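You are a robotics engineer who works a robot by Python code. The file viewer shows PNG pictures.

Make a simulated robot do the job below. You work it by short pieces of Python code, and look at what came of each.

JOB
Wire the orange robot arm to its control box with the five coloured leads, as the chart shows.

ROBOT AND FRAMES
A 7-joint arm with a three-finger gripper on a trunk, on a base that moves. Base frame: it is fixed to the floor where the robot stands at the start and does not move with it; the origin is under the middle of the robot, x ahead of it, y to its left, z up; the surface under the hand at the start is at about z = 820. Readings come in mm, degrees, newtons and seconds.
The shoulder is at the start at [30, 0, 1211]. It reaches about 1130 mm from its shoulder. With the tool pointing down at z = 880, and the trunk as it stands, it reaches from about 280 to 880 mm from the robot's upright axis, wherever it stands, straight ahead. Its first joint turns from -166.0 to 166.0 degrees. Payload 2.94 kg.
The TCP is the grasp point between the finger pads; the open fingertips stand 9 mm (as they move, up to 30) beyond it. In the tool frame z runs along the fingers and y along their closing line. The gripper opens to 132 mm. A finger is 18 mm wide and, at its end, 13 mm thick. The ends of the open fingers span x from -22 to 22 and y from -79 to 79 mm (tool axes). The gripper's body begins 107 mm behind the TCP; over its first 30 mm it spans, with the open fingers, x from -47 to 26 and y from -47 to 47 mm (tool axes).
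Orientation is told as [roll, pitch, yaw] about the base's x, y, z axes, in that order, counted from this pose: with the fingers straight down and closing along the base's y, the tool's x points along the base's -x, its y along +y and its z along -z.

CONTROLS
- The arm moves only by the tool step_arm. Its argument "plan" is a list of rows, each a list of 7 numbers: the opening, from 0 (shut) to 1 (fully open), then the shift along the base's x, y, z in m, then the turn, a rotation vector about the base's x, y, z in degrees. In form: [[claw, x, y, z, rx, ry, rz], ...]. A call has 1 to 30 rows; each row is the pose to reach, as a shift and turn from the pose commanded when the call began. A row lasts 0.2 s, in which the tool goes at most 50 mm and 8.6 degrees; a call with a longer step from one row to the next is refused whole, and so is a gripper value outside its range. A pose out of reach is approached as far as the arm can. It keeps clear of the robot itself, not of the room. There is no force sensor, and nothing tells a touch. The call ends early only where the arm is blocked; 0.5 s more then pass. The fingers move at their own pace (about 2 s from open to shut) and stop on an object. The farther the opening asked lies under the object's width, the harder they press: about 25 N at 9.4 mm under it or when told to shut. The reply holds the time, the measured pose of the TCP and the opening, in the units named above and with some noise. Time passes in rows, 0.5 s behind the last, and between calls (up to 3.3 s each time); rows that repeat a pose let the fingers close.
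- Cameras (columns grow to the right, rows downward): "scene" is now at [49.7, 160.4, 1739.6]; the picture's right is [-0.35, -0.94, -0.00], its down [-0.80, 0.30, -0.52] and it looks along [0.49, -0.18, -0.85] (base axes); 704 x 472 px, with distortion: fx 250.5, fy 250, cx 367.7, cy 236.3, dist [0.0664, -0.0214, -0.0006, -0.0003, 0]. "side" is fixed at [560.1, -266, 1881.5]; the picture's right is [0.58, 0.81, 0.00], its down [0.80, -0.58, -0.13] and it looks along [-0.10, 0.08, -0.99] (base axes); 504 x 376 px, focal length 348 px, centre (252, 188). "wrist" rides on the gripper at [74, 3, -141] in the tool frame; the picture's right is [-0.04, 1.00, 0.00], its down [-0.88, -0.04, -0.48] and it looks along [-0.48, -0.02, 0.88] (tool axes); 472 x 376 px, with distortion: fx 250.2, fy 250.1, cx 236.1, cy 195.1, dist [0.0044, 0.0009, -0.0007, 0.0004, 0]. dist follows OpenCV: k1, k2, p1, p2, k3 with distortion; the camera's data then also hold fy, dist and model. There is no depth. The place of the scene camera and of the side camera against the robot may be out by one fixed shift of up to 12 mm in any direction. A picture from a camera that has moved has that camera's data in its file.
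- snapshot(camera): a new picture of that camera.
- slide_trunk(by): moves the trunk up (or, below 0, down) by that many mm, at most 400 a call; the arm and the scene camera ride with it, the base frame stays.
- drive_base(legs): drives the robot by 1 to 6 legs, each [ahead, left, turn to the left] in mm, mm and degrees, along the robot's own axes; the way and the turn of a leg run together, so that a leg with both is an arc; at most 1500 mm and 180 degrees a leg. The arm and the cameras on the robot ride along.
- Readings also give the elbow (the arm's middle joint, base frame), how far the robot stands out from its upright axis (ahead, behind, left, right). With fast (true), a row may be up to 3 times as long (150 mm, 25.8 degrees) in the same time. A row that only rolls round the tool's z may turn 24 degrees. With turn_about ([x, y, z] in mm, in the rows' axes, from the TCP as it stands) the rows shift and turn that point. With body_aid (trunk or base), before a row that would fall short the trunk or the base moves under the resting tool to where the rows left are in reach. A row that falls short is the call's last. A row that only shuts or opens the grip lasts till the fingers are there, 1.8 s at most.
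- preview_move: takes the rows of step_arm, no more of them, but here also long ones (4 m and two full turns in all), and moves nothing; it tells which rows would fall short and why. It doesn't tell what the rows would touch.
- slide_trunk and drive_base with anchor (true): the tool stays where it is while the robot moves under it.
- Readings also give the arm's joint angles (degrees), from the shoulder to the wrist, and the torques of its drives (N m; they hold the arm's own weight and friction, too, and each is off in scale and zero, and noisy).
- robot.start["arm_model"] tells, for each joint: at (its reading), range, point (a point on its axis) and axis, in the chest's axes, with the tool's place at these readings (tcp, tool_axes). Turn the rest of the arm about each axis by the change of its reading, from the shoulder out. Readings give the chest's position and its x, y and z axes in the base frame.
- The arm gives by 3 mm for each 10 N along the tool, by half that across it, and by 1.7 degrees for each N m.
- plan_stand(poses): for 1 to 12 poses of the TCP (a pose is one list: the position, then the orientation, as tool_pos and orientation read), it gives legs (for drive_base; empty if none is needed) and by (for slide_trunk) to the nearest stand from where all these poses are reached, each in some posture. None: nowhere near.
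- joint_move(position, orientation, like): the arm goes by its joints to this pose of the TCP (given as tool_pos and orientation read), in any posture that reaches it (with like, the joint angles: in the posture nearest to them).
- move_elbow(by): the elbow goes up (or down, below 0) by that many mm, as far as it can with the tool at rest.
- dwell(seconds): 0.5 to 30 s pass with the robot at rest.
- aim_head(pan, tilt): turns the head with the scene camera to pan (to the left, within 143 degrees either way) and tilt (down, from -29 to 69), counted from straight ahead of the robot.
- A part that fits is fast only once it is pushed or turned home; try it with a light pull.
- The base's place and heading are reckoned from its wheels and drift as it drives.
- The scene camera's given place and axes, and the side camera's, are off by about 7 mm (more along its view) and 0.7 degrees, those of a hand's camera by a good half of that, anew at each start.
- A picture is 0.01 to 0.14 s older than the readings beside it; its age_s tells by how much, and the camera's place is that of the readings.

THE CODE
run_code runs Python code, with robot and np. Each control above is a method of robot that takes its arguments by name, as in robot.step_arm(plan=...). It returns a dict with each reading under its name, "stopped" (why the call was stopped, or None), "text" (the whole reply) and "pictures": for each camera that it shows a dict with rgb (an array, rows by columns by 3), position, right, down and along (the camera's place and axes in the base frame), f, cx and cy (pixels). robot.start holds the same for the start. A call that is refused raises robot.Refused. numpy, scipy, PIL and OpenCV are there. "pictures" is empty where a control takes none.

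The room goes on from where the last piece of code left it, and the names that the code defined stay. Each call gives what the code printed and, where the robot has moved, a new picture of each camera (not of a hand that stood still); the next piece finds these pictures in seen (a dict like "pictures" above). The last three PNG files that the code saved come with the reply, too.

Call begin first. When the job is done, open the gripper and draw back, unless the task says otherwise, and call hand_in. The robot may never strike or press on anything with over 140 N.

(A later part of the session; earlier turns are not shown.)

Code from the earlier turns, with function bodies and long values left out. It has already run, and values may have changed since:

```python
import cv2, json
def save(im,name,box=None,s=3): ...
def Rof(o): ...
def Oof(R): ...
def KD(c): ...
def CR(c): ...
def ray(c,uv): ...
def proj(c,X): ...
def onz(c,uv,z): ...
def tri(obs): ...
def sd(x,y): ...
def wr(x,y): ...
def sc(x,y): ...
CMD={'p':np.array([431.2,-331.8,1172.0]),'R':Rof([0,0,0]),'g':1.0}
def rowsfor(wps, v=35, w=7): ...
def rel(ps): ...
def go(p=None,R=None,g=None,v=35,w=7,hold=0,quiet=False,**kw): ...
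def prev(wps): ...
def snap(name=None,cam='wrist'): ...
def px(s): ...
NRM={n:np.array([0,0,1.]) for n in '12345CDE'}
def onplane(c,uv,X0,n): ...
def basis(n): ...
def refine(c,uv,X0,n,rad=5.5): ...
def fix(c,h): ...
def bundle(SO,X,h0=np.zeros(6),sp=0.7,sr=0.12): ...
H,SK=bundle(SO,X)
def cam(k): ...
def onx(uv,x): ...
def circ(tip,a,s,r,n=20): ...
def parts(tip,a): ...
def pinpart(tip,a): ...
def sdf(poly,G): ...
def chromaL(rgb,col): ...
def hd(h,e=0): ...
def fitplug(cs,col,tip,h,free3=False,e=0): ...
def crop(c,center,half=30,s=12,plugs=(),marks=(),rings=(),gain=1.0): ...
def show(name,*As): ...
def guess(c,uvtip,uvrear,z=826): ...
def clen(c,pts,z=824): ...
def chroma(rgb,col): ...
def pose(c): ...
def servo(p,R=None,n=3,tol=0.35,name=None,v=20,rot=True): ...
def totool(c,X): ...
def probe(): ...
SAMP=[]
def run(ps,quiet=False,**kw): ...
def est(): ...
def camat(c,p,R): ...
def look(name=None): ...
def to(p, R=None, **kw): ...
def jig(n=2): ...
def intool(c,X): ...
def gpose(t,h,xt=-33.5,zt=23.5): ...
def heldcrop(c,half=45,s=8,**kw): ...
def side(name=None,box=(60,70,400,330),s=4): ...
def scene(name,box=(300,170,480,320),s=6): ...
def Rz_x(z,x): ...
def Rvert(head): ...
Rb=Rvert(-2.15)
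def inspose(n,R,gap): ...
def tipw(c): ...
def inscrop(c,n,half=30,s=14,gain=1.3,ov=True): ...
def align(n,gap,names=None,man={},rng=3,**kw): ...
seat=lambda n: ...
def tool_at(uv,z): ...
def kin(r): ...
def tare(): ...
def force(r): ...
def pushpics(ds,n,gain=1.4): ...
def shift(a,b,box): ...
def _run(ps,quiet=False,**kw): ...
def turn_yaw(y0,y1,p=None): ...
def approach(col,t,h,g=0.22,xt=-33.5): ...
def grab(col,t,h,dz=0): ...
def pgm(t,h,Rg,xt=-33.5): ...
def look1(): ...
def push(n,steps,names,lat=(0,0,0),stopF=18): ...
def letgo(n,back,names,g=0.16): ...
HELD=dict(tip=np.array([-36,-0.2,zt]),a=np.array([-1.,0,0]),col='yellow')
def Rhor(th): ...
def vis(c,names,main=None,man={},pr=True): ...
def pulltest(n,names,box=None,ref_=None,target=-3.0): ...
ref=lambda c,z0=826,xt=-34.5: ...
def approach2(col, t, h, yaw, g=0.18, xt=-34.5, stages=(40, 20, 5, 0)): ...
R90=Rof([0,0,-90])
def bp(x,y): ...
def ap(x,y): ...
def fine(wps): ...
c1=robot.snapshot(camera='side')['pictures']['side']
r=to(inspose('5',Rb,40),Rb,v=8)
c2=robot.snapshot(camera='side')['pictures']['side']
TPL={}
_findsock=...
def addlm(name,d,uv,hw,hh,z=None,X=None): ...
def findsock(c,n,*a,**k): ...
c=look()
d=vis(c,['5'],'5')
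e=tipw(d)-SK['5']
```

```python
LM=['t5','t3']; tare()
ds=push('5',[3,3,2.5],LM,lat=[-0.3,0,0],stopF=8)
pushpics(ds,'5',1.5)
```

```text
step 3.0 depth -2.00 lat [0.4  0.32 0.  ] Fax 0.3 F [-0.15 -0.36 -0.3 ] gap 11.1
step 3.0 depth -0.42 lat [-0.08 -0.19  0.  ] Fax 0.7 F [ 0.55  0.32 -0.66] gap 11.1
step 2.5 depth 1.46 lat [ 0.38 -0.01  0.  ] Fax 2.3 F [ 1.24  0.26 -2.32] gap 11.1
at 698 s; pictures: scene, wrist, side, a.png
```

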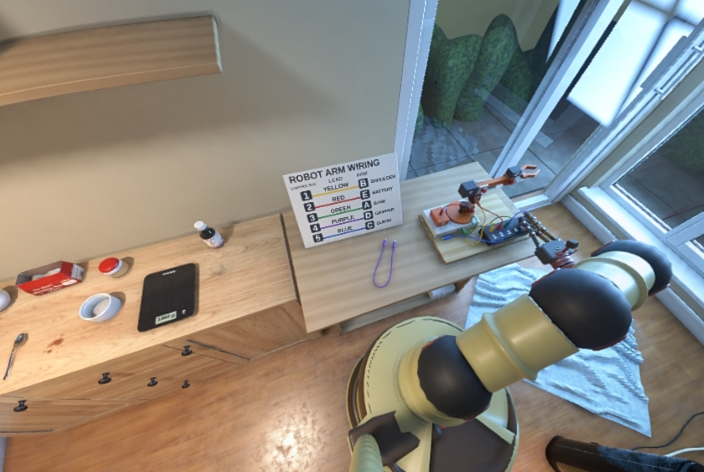

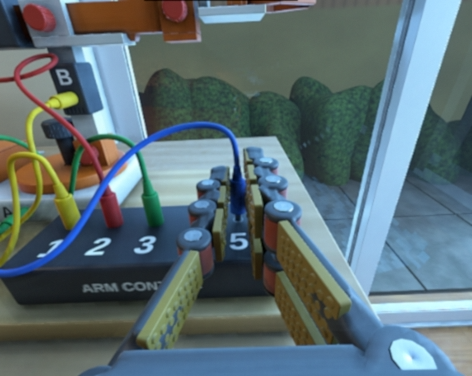

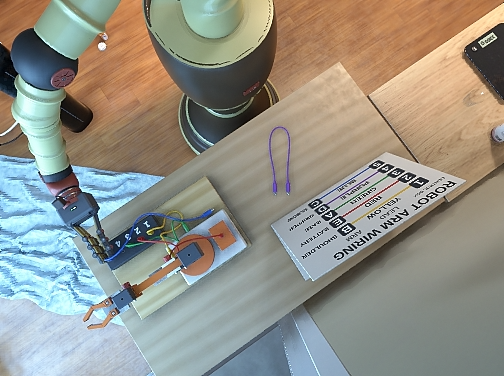

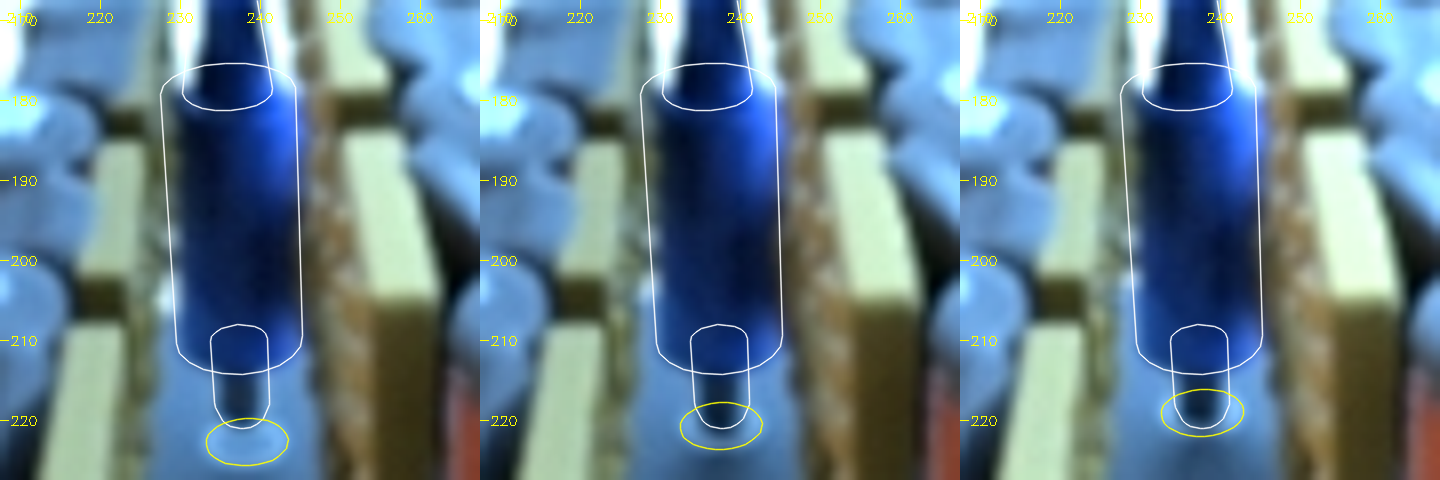

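```python
ds=push('5',[2.5,2.5,2.5,2,1.5,1.5,1.2,1.2,1.2,1.0],LM,stopF=15.5)
pushpics(ds[-3:],'5',1.5)
```

```text
step 2.5 depth 3.47 lat [0.43 0.08 0.  ] Fax 5.6 F [-0.54  2.04 -5.58] gap 11.1
step 2.5 depth 3.73 lat [-0.12 -0.2   0.  ] Fax 7.2 F [ 0.99  1.89 -7.18] gap 11.1
step 2.5 depth 6.78 lat [ 0.41 -0.02  0.  ] Fax 8.2 F [-0.64 -0.41 -8.21] gap 11.1
step 2.0 depth 8.93 lat [-0.18 -0.13  0.  ] Fax 8.5 F [ 1.06 -1.23 -8.52] gap 11.1
step 1.5 depth 8.70 lat [-0.39 -0.07  0.  ] Fax 10.6 F [  0.37  -1.82 -10.59] gap 11.1
step 1.5 depth 8.98 lat [-0.03 -0.09  0.  ] Fax 14.7 F [ -0.17  -2.4  -14.7 ] gap 11.1
step 1.2 depth 9.04 lat [-0.22 -0.2   0.  ] Fax 17.3 F [  0.4   -2.87 -17.35] gap 11.1
force limit
at 704 s; pictures: scene, wrist, side, a.png
```

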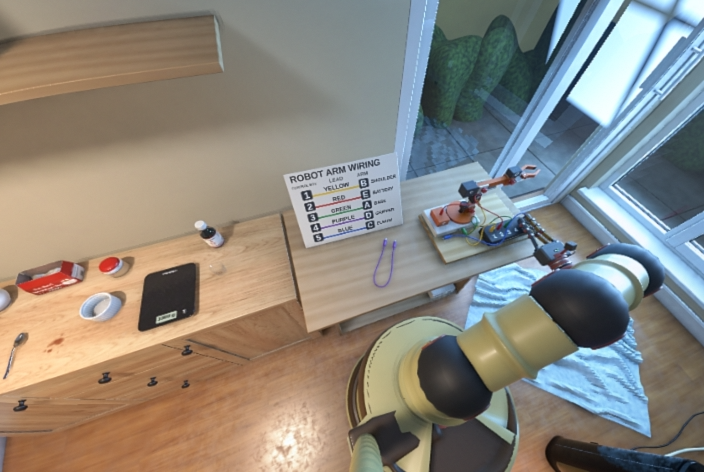

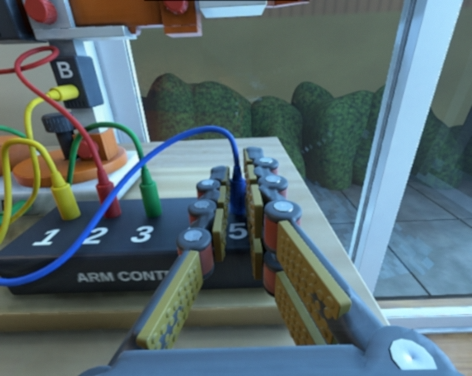

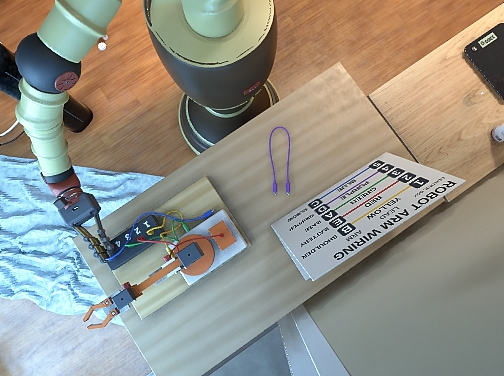

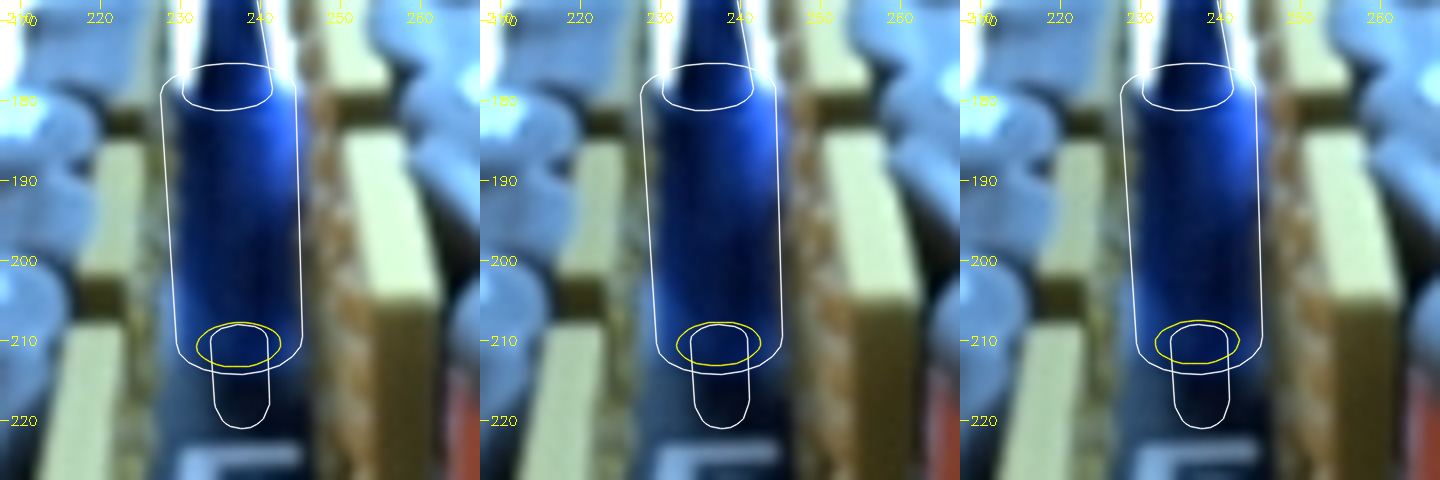

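```python
pulltest('5',LM,box=(125,222,160,248),ref_=ds[-1])
d=letgo('5',40,['t3']); side('b.png',box=(70,150,250,310),s=6)
```

```text
step -3.5 depth 8.95 lat [-0.13 -0.13  0.  ] Fax 10.3 F [ -1.36   0.29 -10.29] gap 11.1
   pic [0.14 0.26]
step -1.5 depth 8.92 lat [-0.28 -0.18  0.  ] Fax 6.5 F [ 0.19  1.38 -6.52] gap 11.1
   pic [0.24 0.63]
step -1.0 depth 9.09 lat [ 0.09 -0.    0.  ] Fax 4.1 F [ 0.06  0.83 -4.14] gap 11.1
   pic [0.28 0.8 ]
step -1.0 depth 9.09 lat [-0.06 -0.05  0.  ] Fax 4.1 F [ 0.38  2.29 -4.1 ] gap 11.1
   pic [0.34 0.81]
step -0.8 depth 9.10 lat [0.02 0.06 0.  ] Fax 1.5 F [ 1.05  3.09 -1.54] gap 11.1
   pic [0.54 1.04]
step -0.8 depth 9.04 lat [-0.14  0.06  0.  ] Fax -0.4 F [2.28 1.24 0.37] gap 11.1
   pic [0.58 1.36]
step -0.8 depth 8.94 lat [-0.13  0.08  0.  ] Fax -4.7 F [0.77 2.35 4.7 ] gap 11.1
   pic [0.62 1.45]
step 1.2 depth 8.91 lat [-0.13  0.07  0.  ] Fax -4.5 F [0.69 1.67 4.47] gap 11.1
at 713 s; pictures: scene, wrist, side, a.png, b.png
```

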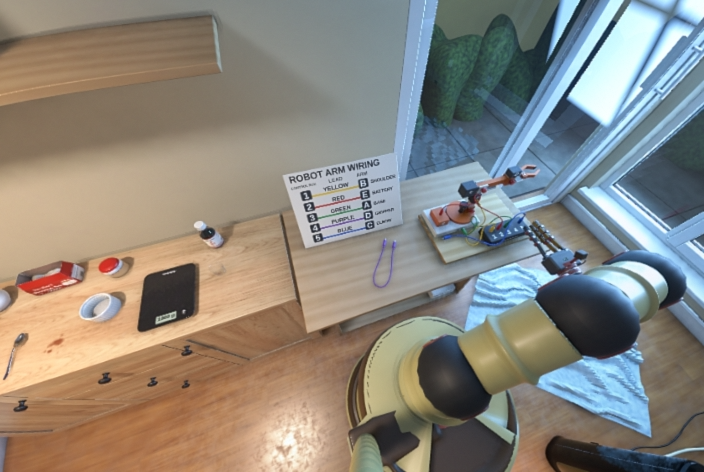

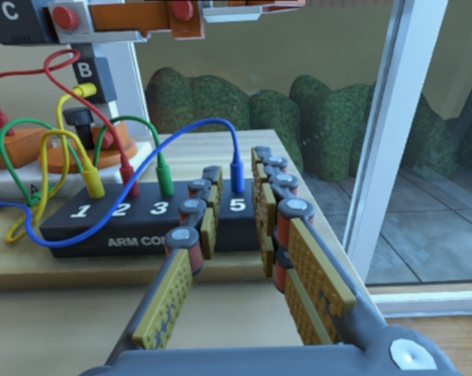

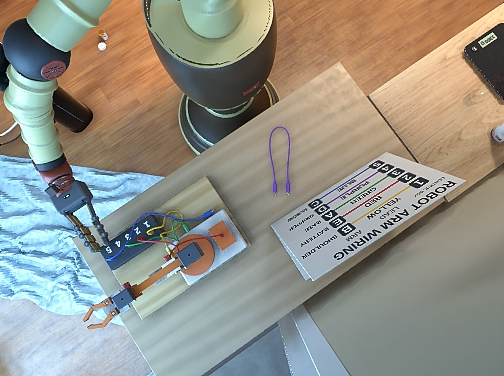

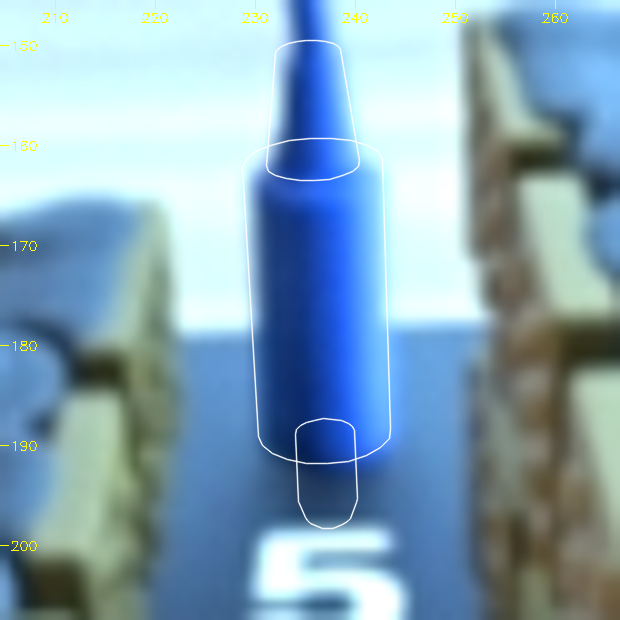

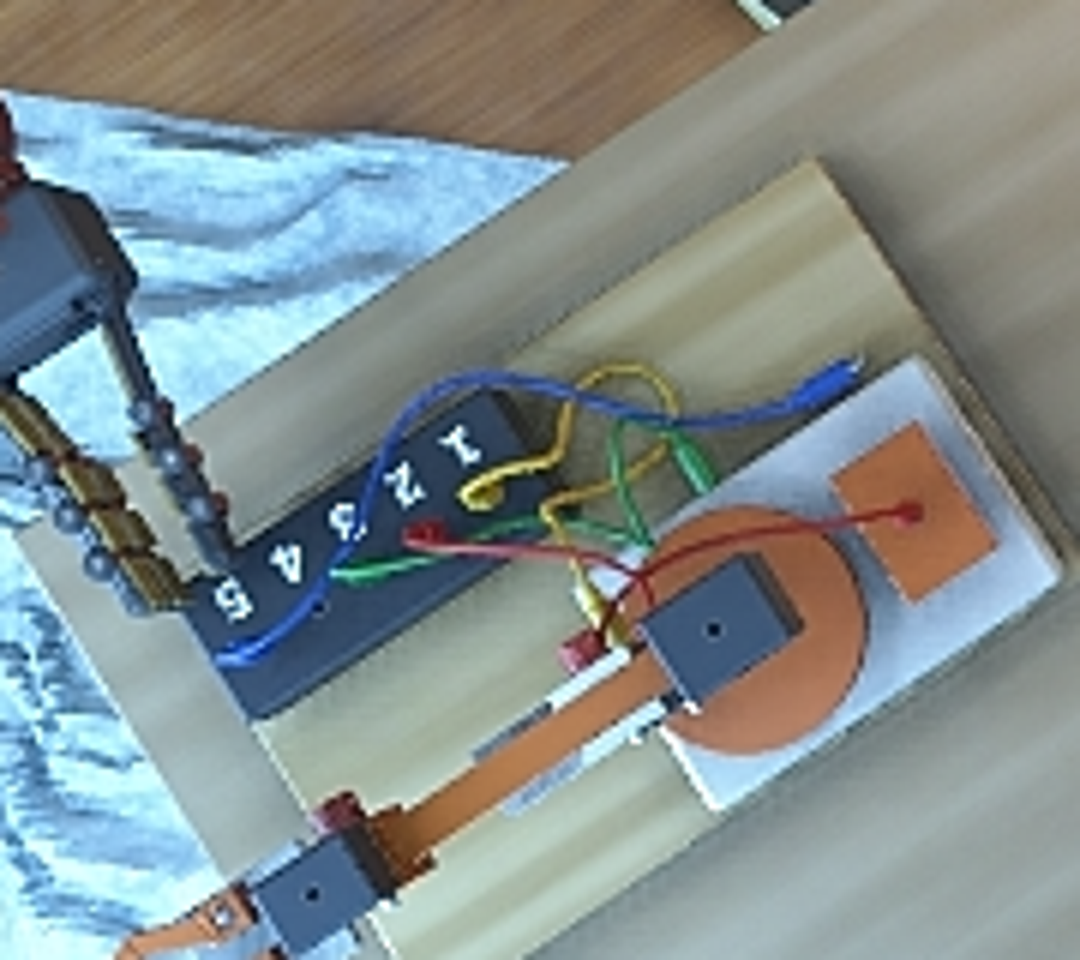

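```python
go(CMD['p']+[-25,0,0],v=15,quiet=True); go([305,-600,1060],Rb,quiet=True); go([350,-400,1090],R90,quiet=True)
turn_yaw(-90,85,[400,-335,1060]); r=go([410,-335,980],Rof([0,0,85]),g=0.4,v=20,hold=2)
SAMP.clear(); c=look(); save(c,'a.png',None,2.5)
```

```text
t 727.0 pos [407.2, -331.8, 982.2] gap 52.8 err [-2.8  3.2  2.2] [-0.19  0.12  0.1 ] J [41.4, -0.6, 48.7, 90.0, -0.1, 41.8, -126.5]
at 727 s; pictures: scene, wrist, side, a.png
```

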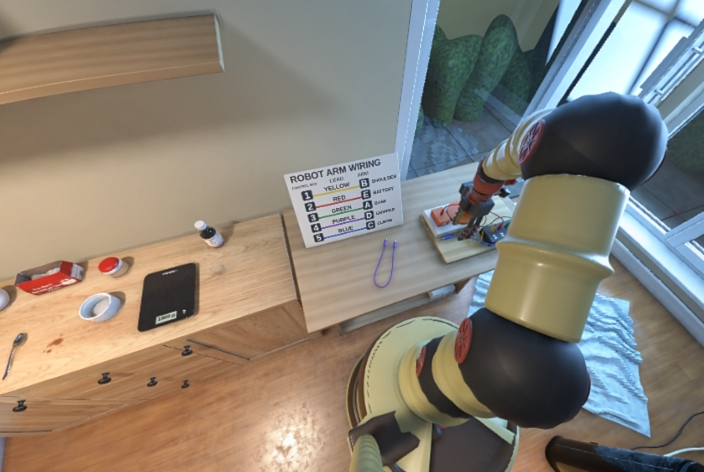

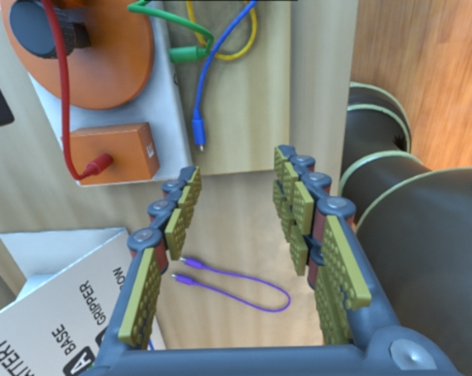

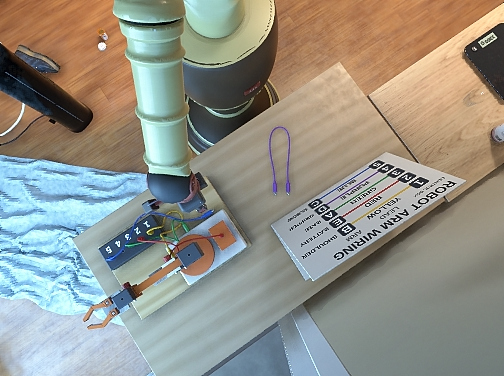

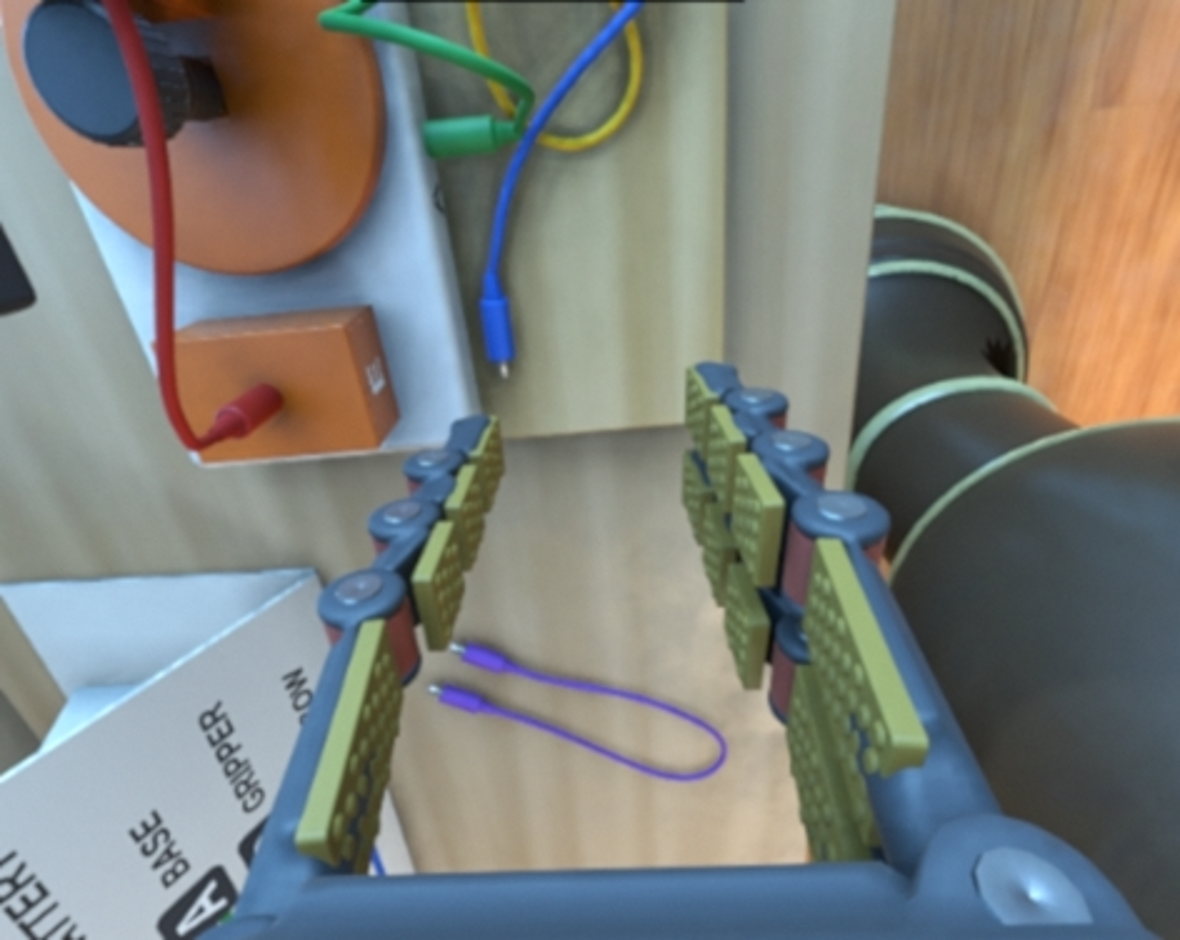

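```python
q=lambda x,y:(x/2.5-.3,y/2.5-.3)
t,h=guess(c,q(505,379),q(494,296),z=844.3); t,h,_=fitplug([c],'blue',t,h)
print('base foot',[onz(c,q(*u),838.3).round(1) for u in [(455,270),(476,380)]],'base top',[onz(c,q(*u),866).round(1) for u in [(430,230),(464,400)]])
print('cable',[onz(c,q(*u),845).round(1) for u in [(492,270),(500,220),(514,170),(540,115),(575,70),(630,12)]])
print('green',onz(c,q(525,125),854.7), 'battery',onz(c,q(372,308),866),onz(c,q(350,312),902))
show('a.png',crop(c,proj(c,t-hd(h)*25),half=45,s=9,plugs=[(t,hd(h))]))
```

```text
fit blue [ 447.81 -321.03  844.3 ] head 84.9  rms 0.19
base foot [array([ 459.7, -368.4,  838.3]), array([ 461.3, -319.1,  838.3])] base top [array([ 459.6, -387.5,  866. ]), array([ 462. , -319.7,  866. ])]
cable [array([ 442.9, -367.4,  845. ]), array([ 435.8, -385.9,  845. ]), array([ 426.8, -402.9,  845. ]), array([ 413.7, -419.8,  845. ]), array([ 398.8, -432. ,  845. ]), array([ 377.2, -446.4,  845. ])]
green [ 419.12 -416.92  854.7 ] battery [ 489.57 -362.27  866.  ] [ 484.34 -368.3   902.  ]
at 727 s; pictures: a.png
```

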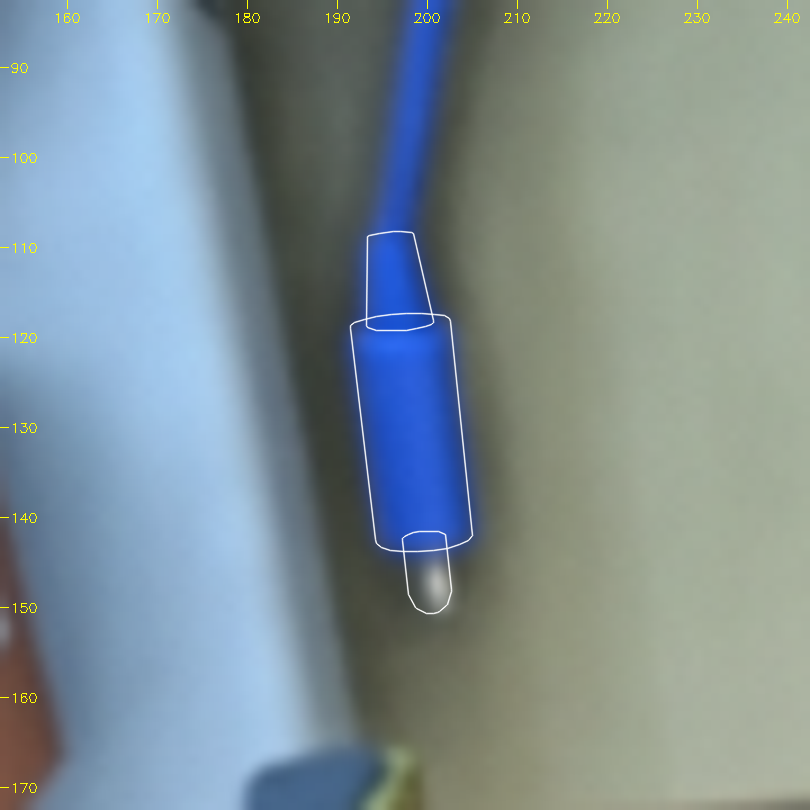

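```python
c0=c
go([370,-420,1000],Rof([0,0,60]),g=0.3,v=20,quiet=True); go([350,-455,975],Rof([0,0,40]),v=20,hold=3,quiet=True); ca=look(); save(ca,'a.png',(110,20,370,280),4)
go([395,-385,975],Rof([0,0,85]),v=20,hold=3,quiet=True); cb=look(); save(cb,'b.png',(110,0,370,260),4)
```

```text
at 732 s; pictures: scene, wrist, side, a.png, b.png
```

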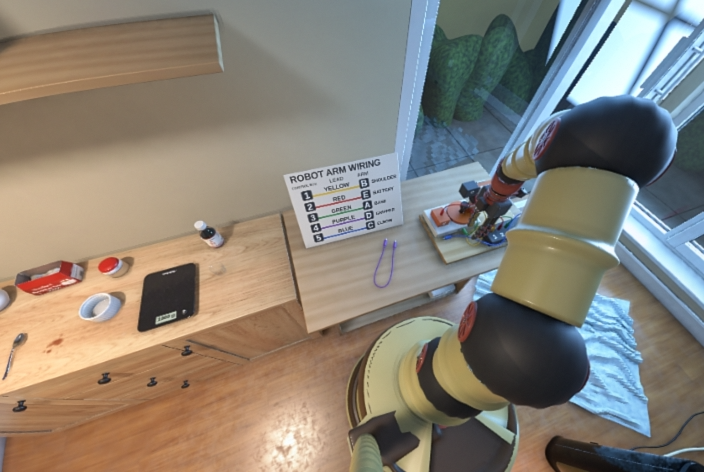

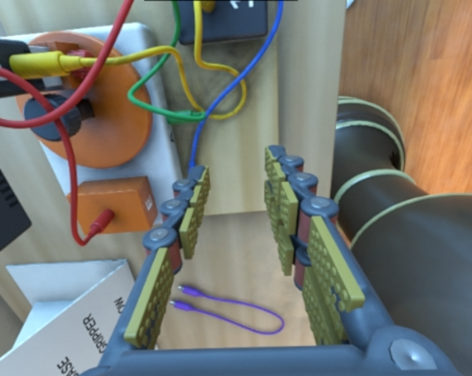

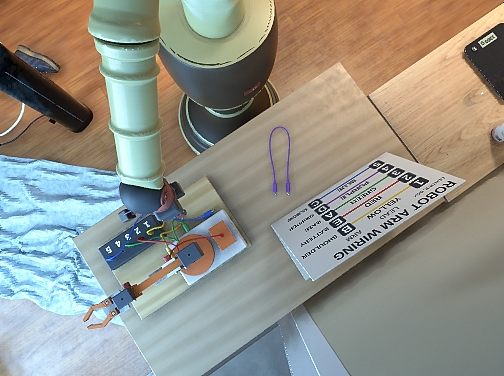

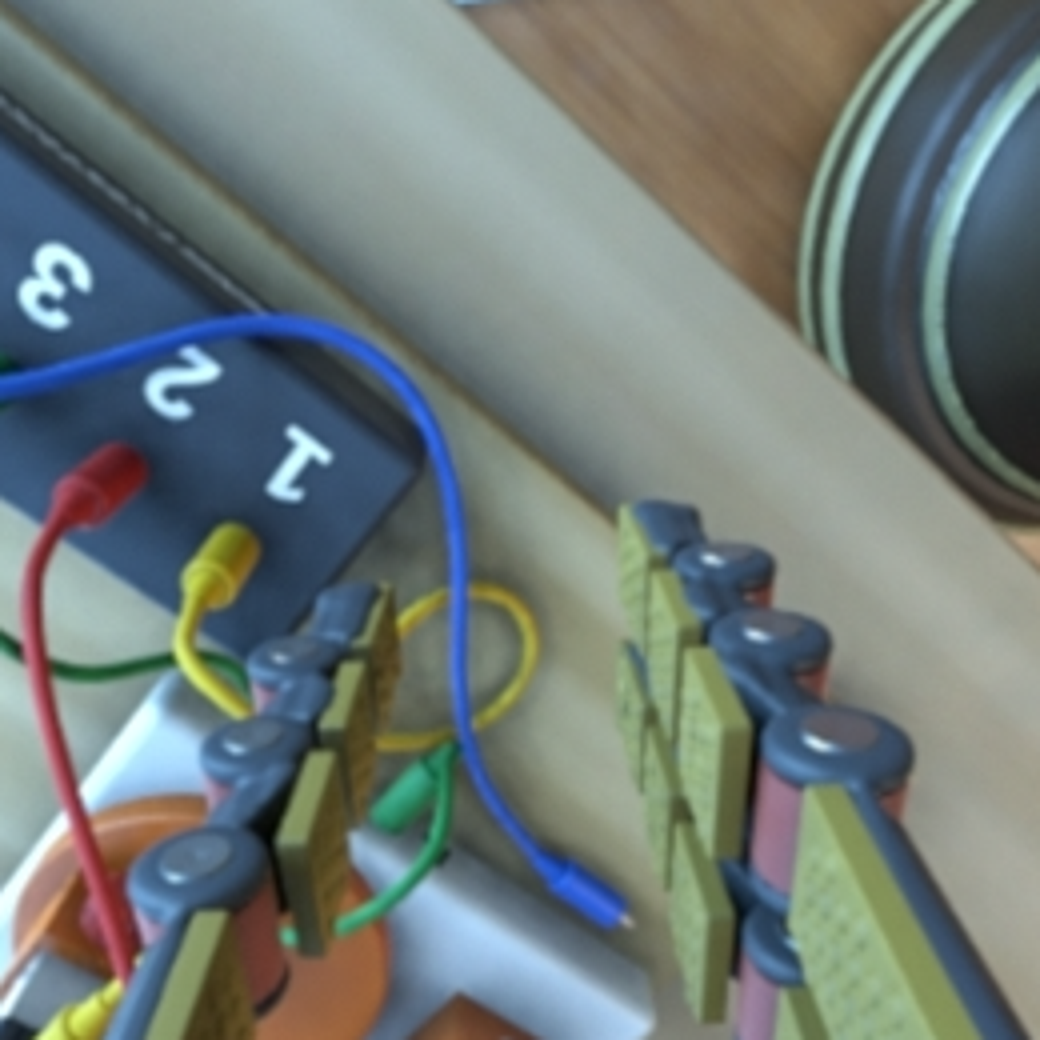

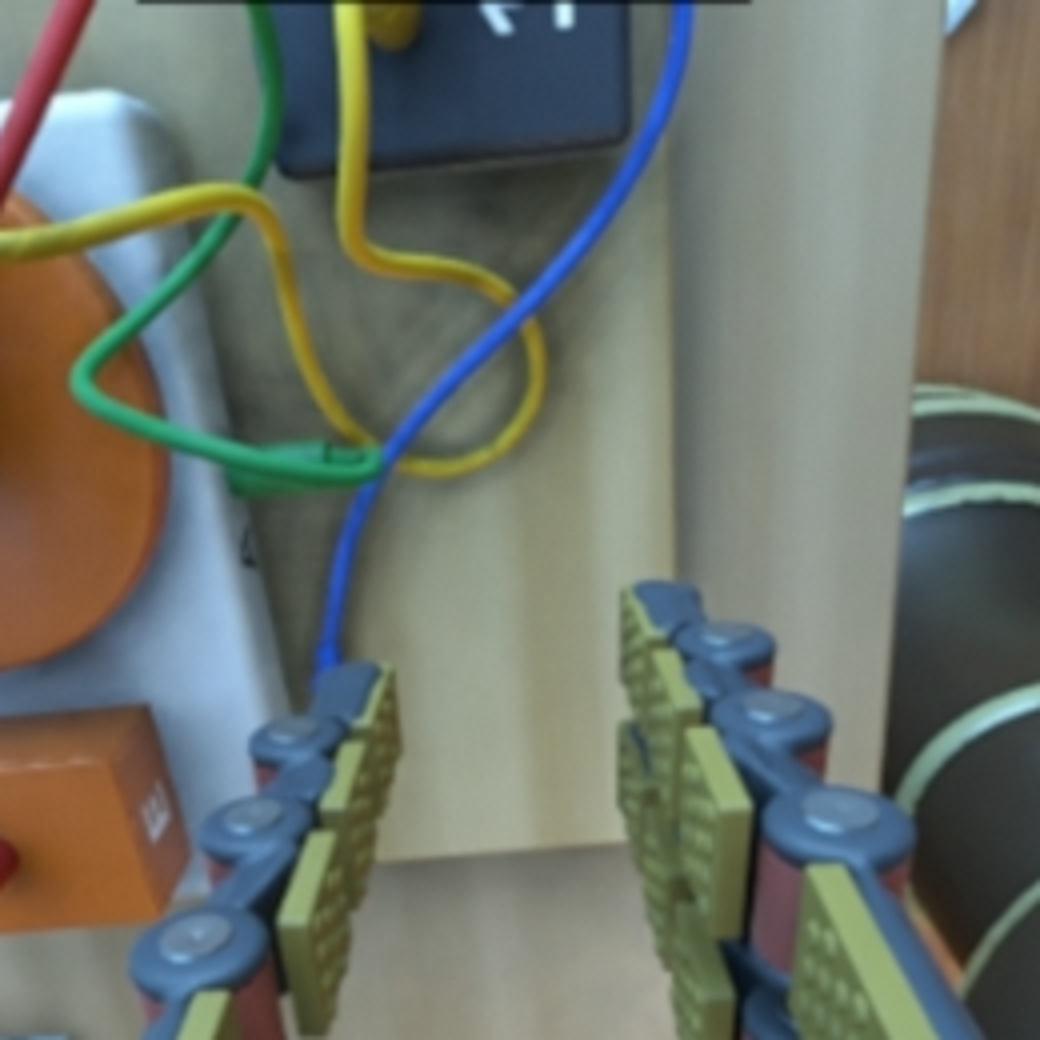

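```python
from scipy.ndimage import map_coordinates, gaussian_filter
def depth_along(c,uv,others,col,zr=(838,960)):
    zs=np.arange(zr[0],zr[1],0.5); X=np.array([onz(c,uv,z) for z in zs]); S=0
    for o in others:
        I=gaussian_filter(chroma(o['rgb'],col).astype(float),0.8); P=proj(o,X); S=S+map_coordinates(I/I.max(),[P[:,1],P[:,0]],order=1,cval=0)
    k=S.argmax(); w=np.clip(S-0.7*S.max(),0,None)*(abs(zs-zs[k])<10); return (X*w[:,None]).sum(0)/w.sum(),S.max()
qb=lambda x,y:(110+x/4-.4,y/4-.4)
for u in [(338,590),(355,520),(420,410),(460,368),(500,332),(545,288),(590,232),(630,172),(662,110),(680,40)]:
    X,s=depth_along(cb,qb(*u),[ca,c0],'blue',(838,900)); print('blue',u,X.round(1),round(s,2))
for u in [(440,466),(505,440),(537,370),(500,290),(440,268),(380,260),(352,225),(348,130),(320,390),(290,300)]:
    X,s=depth_along(cb,qb(*u),[ca,c0],'yellow'); print('yellow',u,X.round(1),round(s,2))
for u in [(350,465),(270,464),(180,436),(85,380)]:
    X,s=depth_along(cb,qb(*u),[ca,c0],'green'); print('green',u,X.round(1),round(s,2))
```

```text
blue (338, 590) [ 438.1 -381.6  846.8] 1.36
blue (355, 520) [ 429.6 -399.9  847. ] 1.36
blue (420, 410) [ 408.1 -424.4  843.5] 1.49
blue (460, 368) [ 396.2 -433.4  847.9] 1.58
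blue (500, 332) [ 385.3 -440.6  854.7] 1.64
blue (545, 288) [ 373.4 -448.2  846.4] 1.27
blue (590, 232) [ 362.7 -458.5  859.5] 0.85
blue (630, 172) [ 353.2 -468.7  860.5] 0.84
blue (662, 110) [ 346.3 -478.7  864.2] 0.88
blue (680, 40) [ 342.  -490.   863.9] 0.87
yellow (440, 466) [ 405.3 -409.9  842.7] 1.45
yellow (505, 440) [ 387.5 -414.   841.9] 1.44
yellow (537, 370) [ 377.4 -430.2  845.4] 1.53
yellow (500, 290) [ 383.8 -452.9  940.4] 0.66
yellow (440, 268) [ 396.7 -455.9  864.4] 0.47
yellow (380, 260) [ 400.2 -459.4  953.5] 0.4
yellow (352, 225) [ 403.2 -464.1  954.1] 0.25
yellow (348, 130) [ 404.8 -477.9  924.7] 0.16
yellow (320, 390) [ 429.6 -433.9  858.6] 0.81
yellow (290, 300) [ 432.3 -453.8  858.6] 0.57
green (350, 465) [ 426.1 -415.9  858.7] 1.73
green (270, 464) [ 426.8 -431.1  935.6] 1.75
green (180, 436) [ 441.7 -437.2  932.9] 1.06
green (85, 380) [ 465.2 -446.4  907.2] 0.45
at 732 s; pictures: none, as the robot has not moved
```

```python
R47=Rof([0,0,45])
go([360,-450,975],R47,g=0.1,v=20,hold=3,quiet=True); look(); to([365,-454,925],R47,v=10); c1=look(); to([365,-454,900],R47,v=6); c2=look()
show('a.png',crop(c1,(236,175),half=60,s=6,marks=[[365,-454,857]]),crop(c2,(236,175),half=60,s=6,marks=[[365,-454,857]]))
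for v in (150,165,180,195):
    row=chroma(c2['rgb'],'blue')[v,215:260]; u=215+row.argmax(); X,s=depth_along(c2,(u,v),[cb,c0],'blue',(838,880)); print(v,u,X.round(1),round(s,2),intool(c2,X))
```

```text
150 233 [ 355.  -466.7  858.3] 0.92 [16.07 -1.74 41.63]
165 234 [ 362.4 -458.9  861.5] 0.94 [ 5.36 -1.47 38.49]
180 234 [ 376.1 -446.3  848.6] 1.61 [-13.16  -2.34  51.44]
195 232 [ 384.2 -441.1  857.2] 1.77 [-22.68  -4.39  42.88]
at 737 s; pictures: scene, wrist, side, a.png
```

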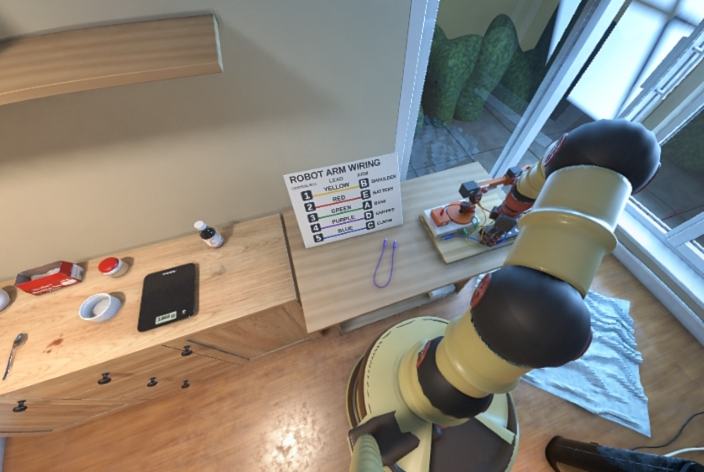

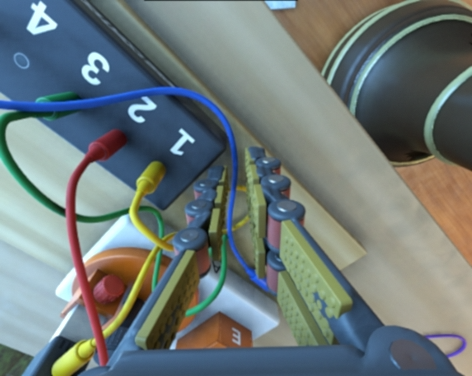

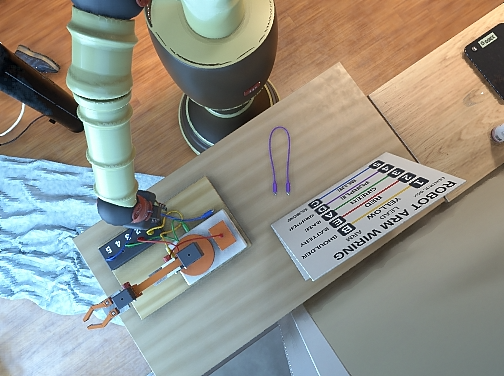

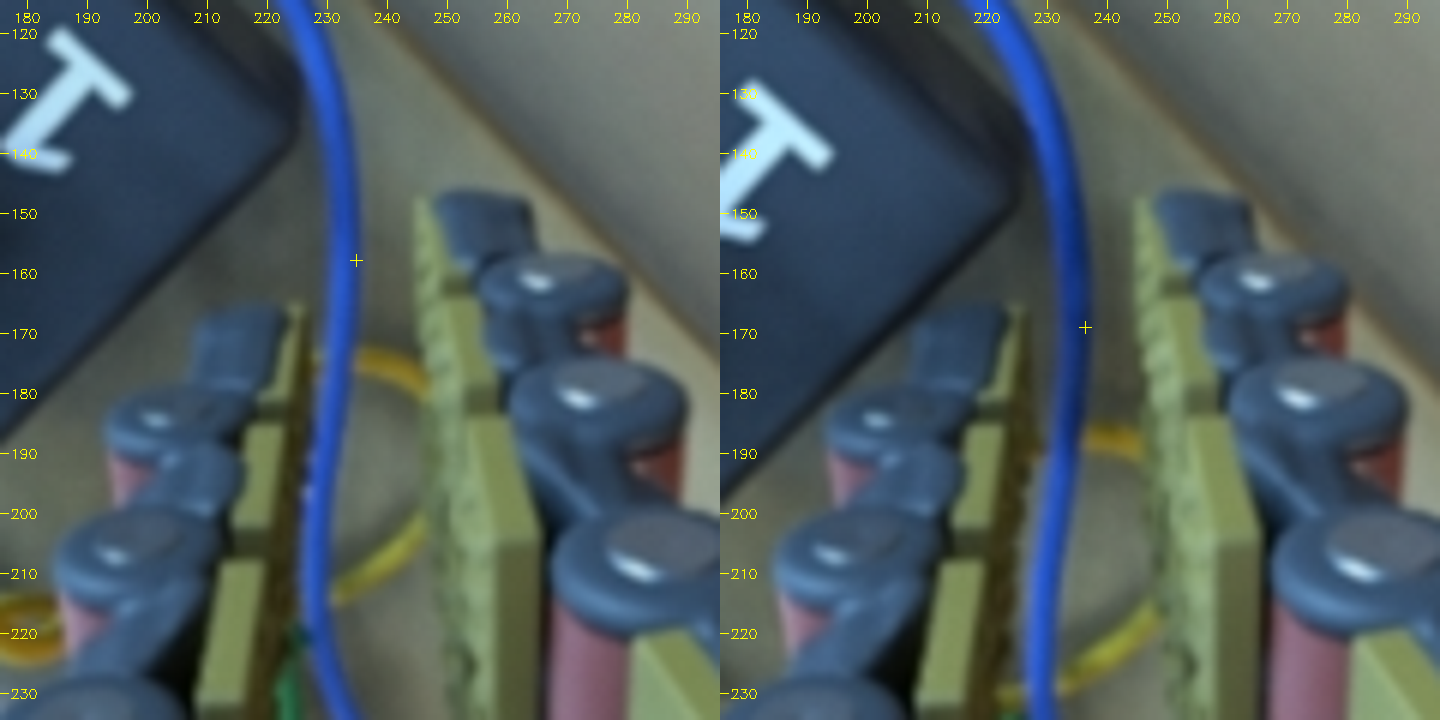

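```python
r=to([365.8,-454.6,878.5],R47,v=4); c1=look(); print(c1['P'],r['stopped'])
go(g=0.01,hold=4); 
r=go(CMD['p']+[5,5,25],v=6,hold=2); c2=look()
show('a.png',crop(c1,(236,185),half=70,s=5),crop(c2,(236,185),half=70,s=5)); side('b.png',box=(110,160,250,280),s=7)
```

```text
[ 366.41 -454.66  878.88] None
t 740.5 pos [366.6, -454.9, 878.7] gap 2.3 err [-2.24  1.14  0.8 ] [0.14 0.   0.2 ] J [53.7, 17.0, 48.3, 78.7, 0.2, 35.9, -99.0]
t 742.0 pos [371.3, -450.0, 900.9] gap 2.3 err [-2.54  1.04 -2.  ] [0.14 0.   0.2 ] J [53.0, 14.8, 47.4, 79.9, 0.2, 37.8, -98.3]
at 742 s; pictures: scene, wrist, side, a.png, b.png
```

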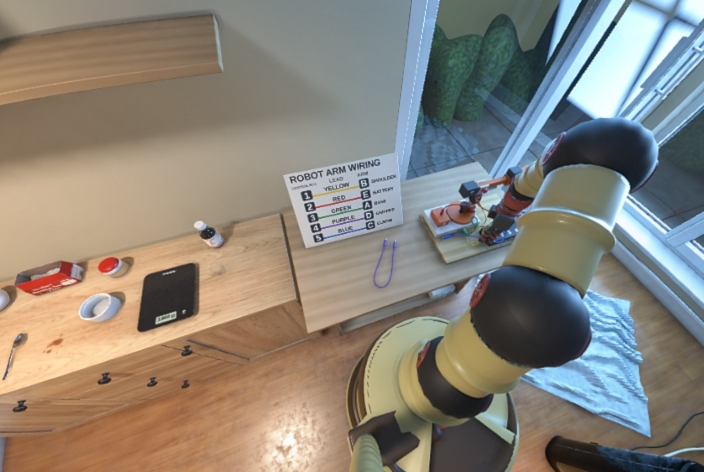

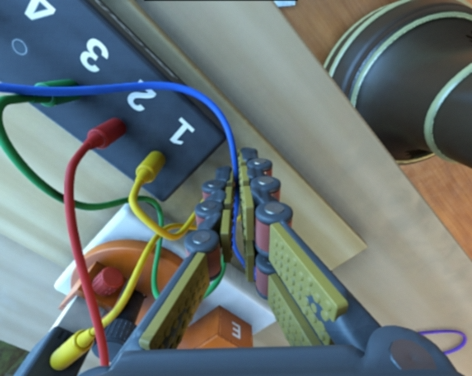

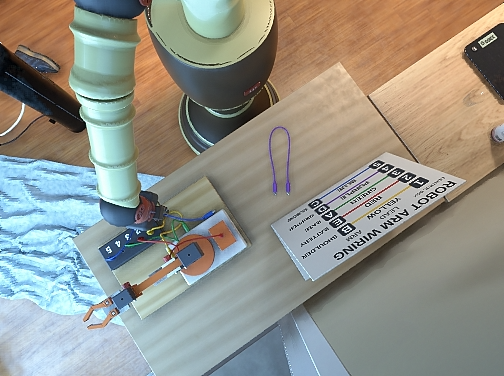

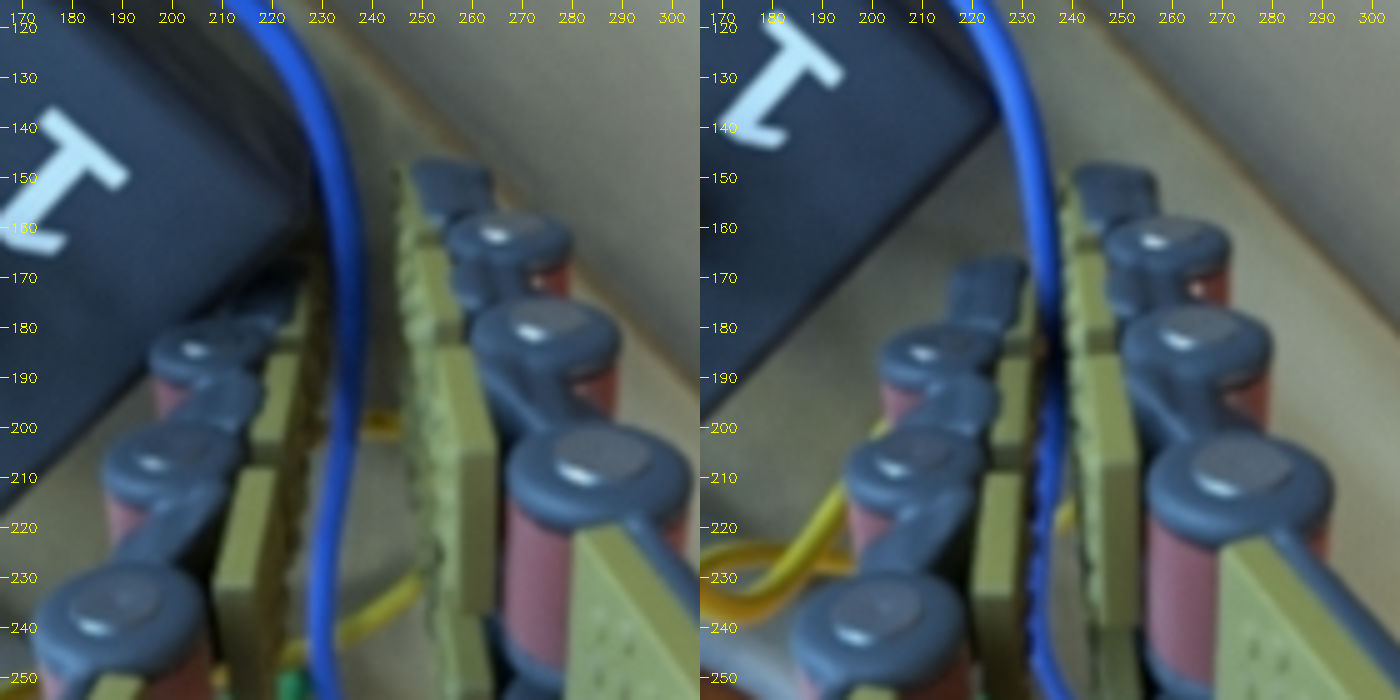

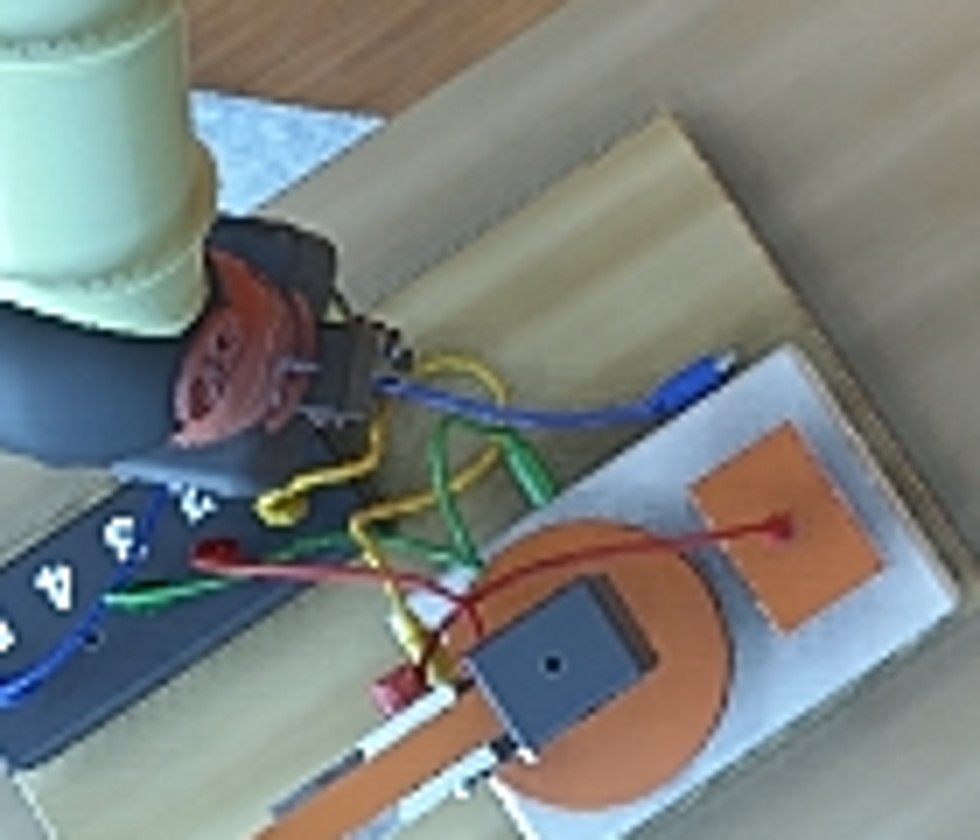

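```python
S=lambda:robot.snapshot(camera='side')['pictures']['side']
go([372,-436,935],Rof([0,0,60]),v=6,w=3,hold=2,quiet=True); s1=S()
go([368,-430,968],Rof([0,0,80]),v=6,w=3,hold=3,quiet=True); s2=S()
show('b.png',crop(s1,(190,205),half=45,s=8),crop(s2,(190,205),half=45,s=8)); scene('c.png',(410,180,500,280),9)
```

```text
at 746 s; pictures: scene, wrist, side, b.png, c.png
```

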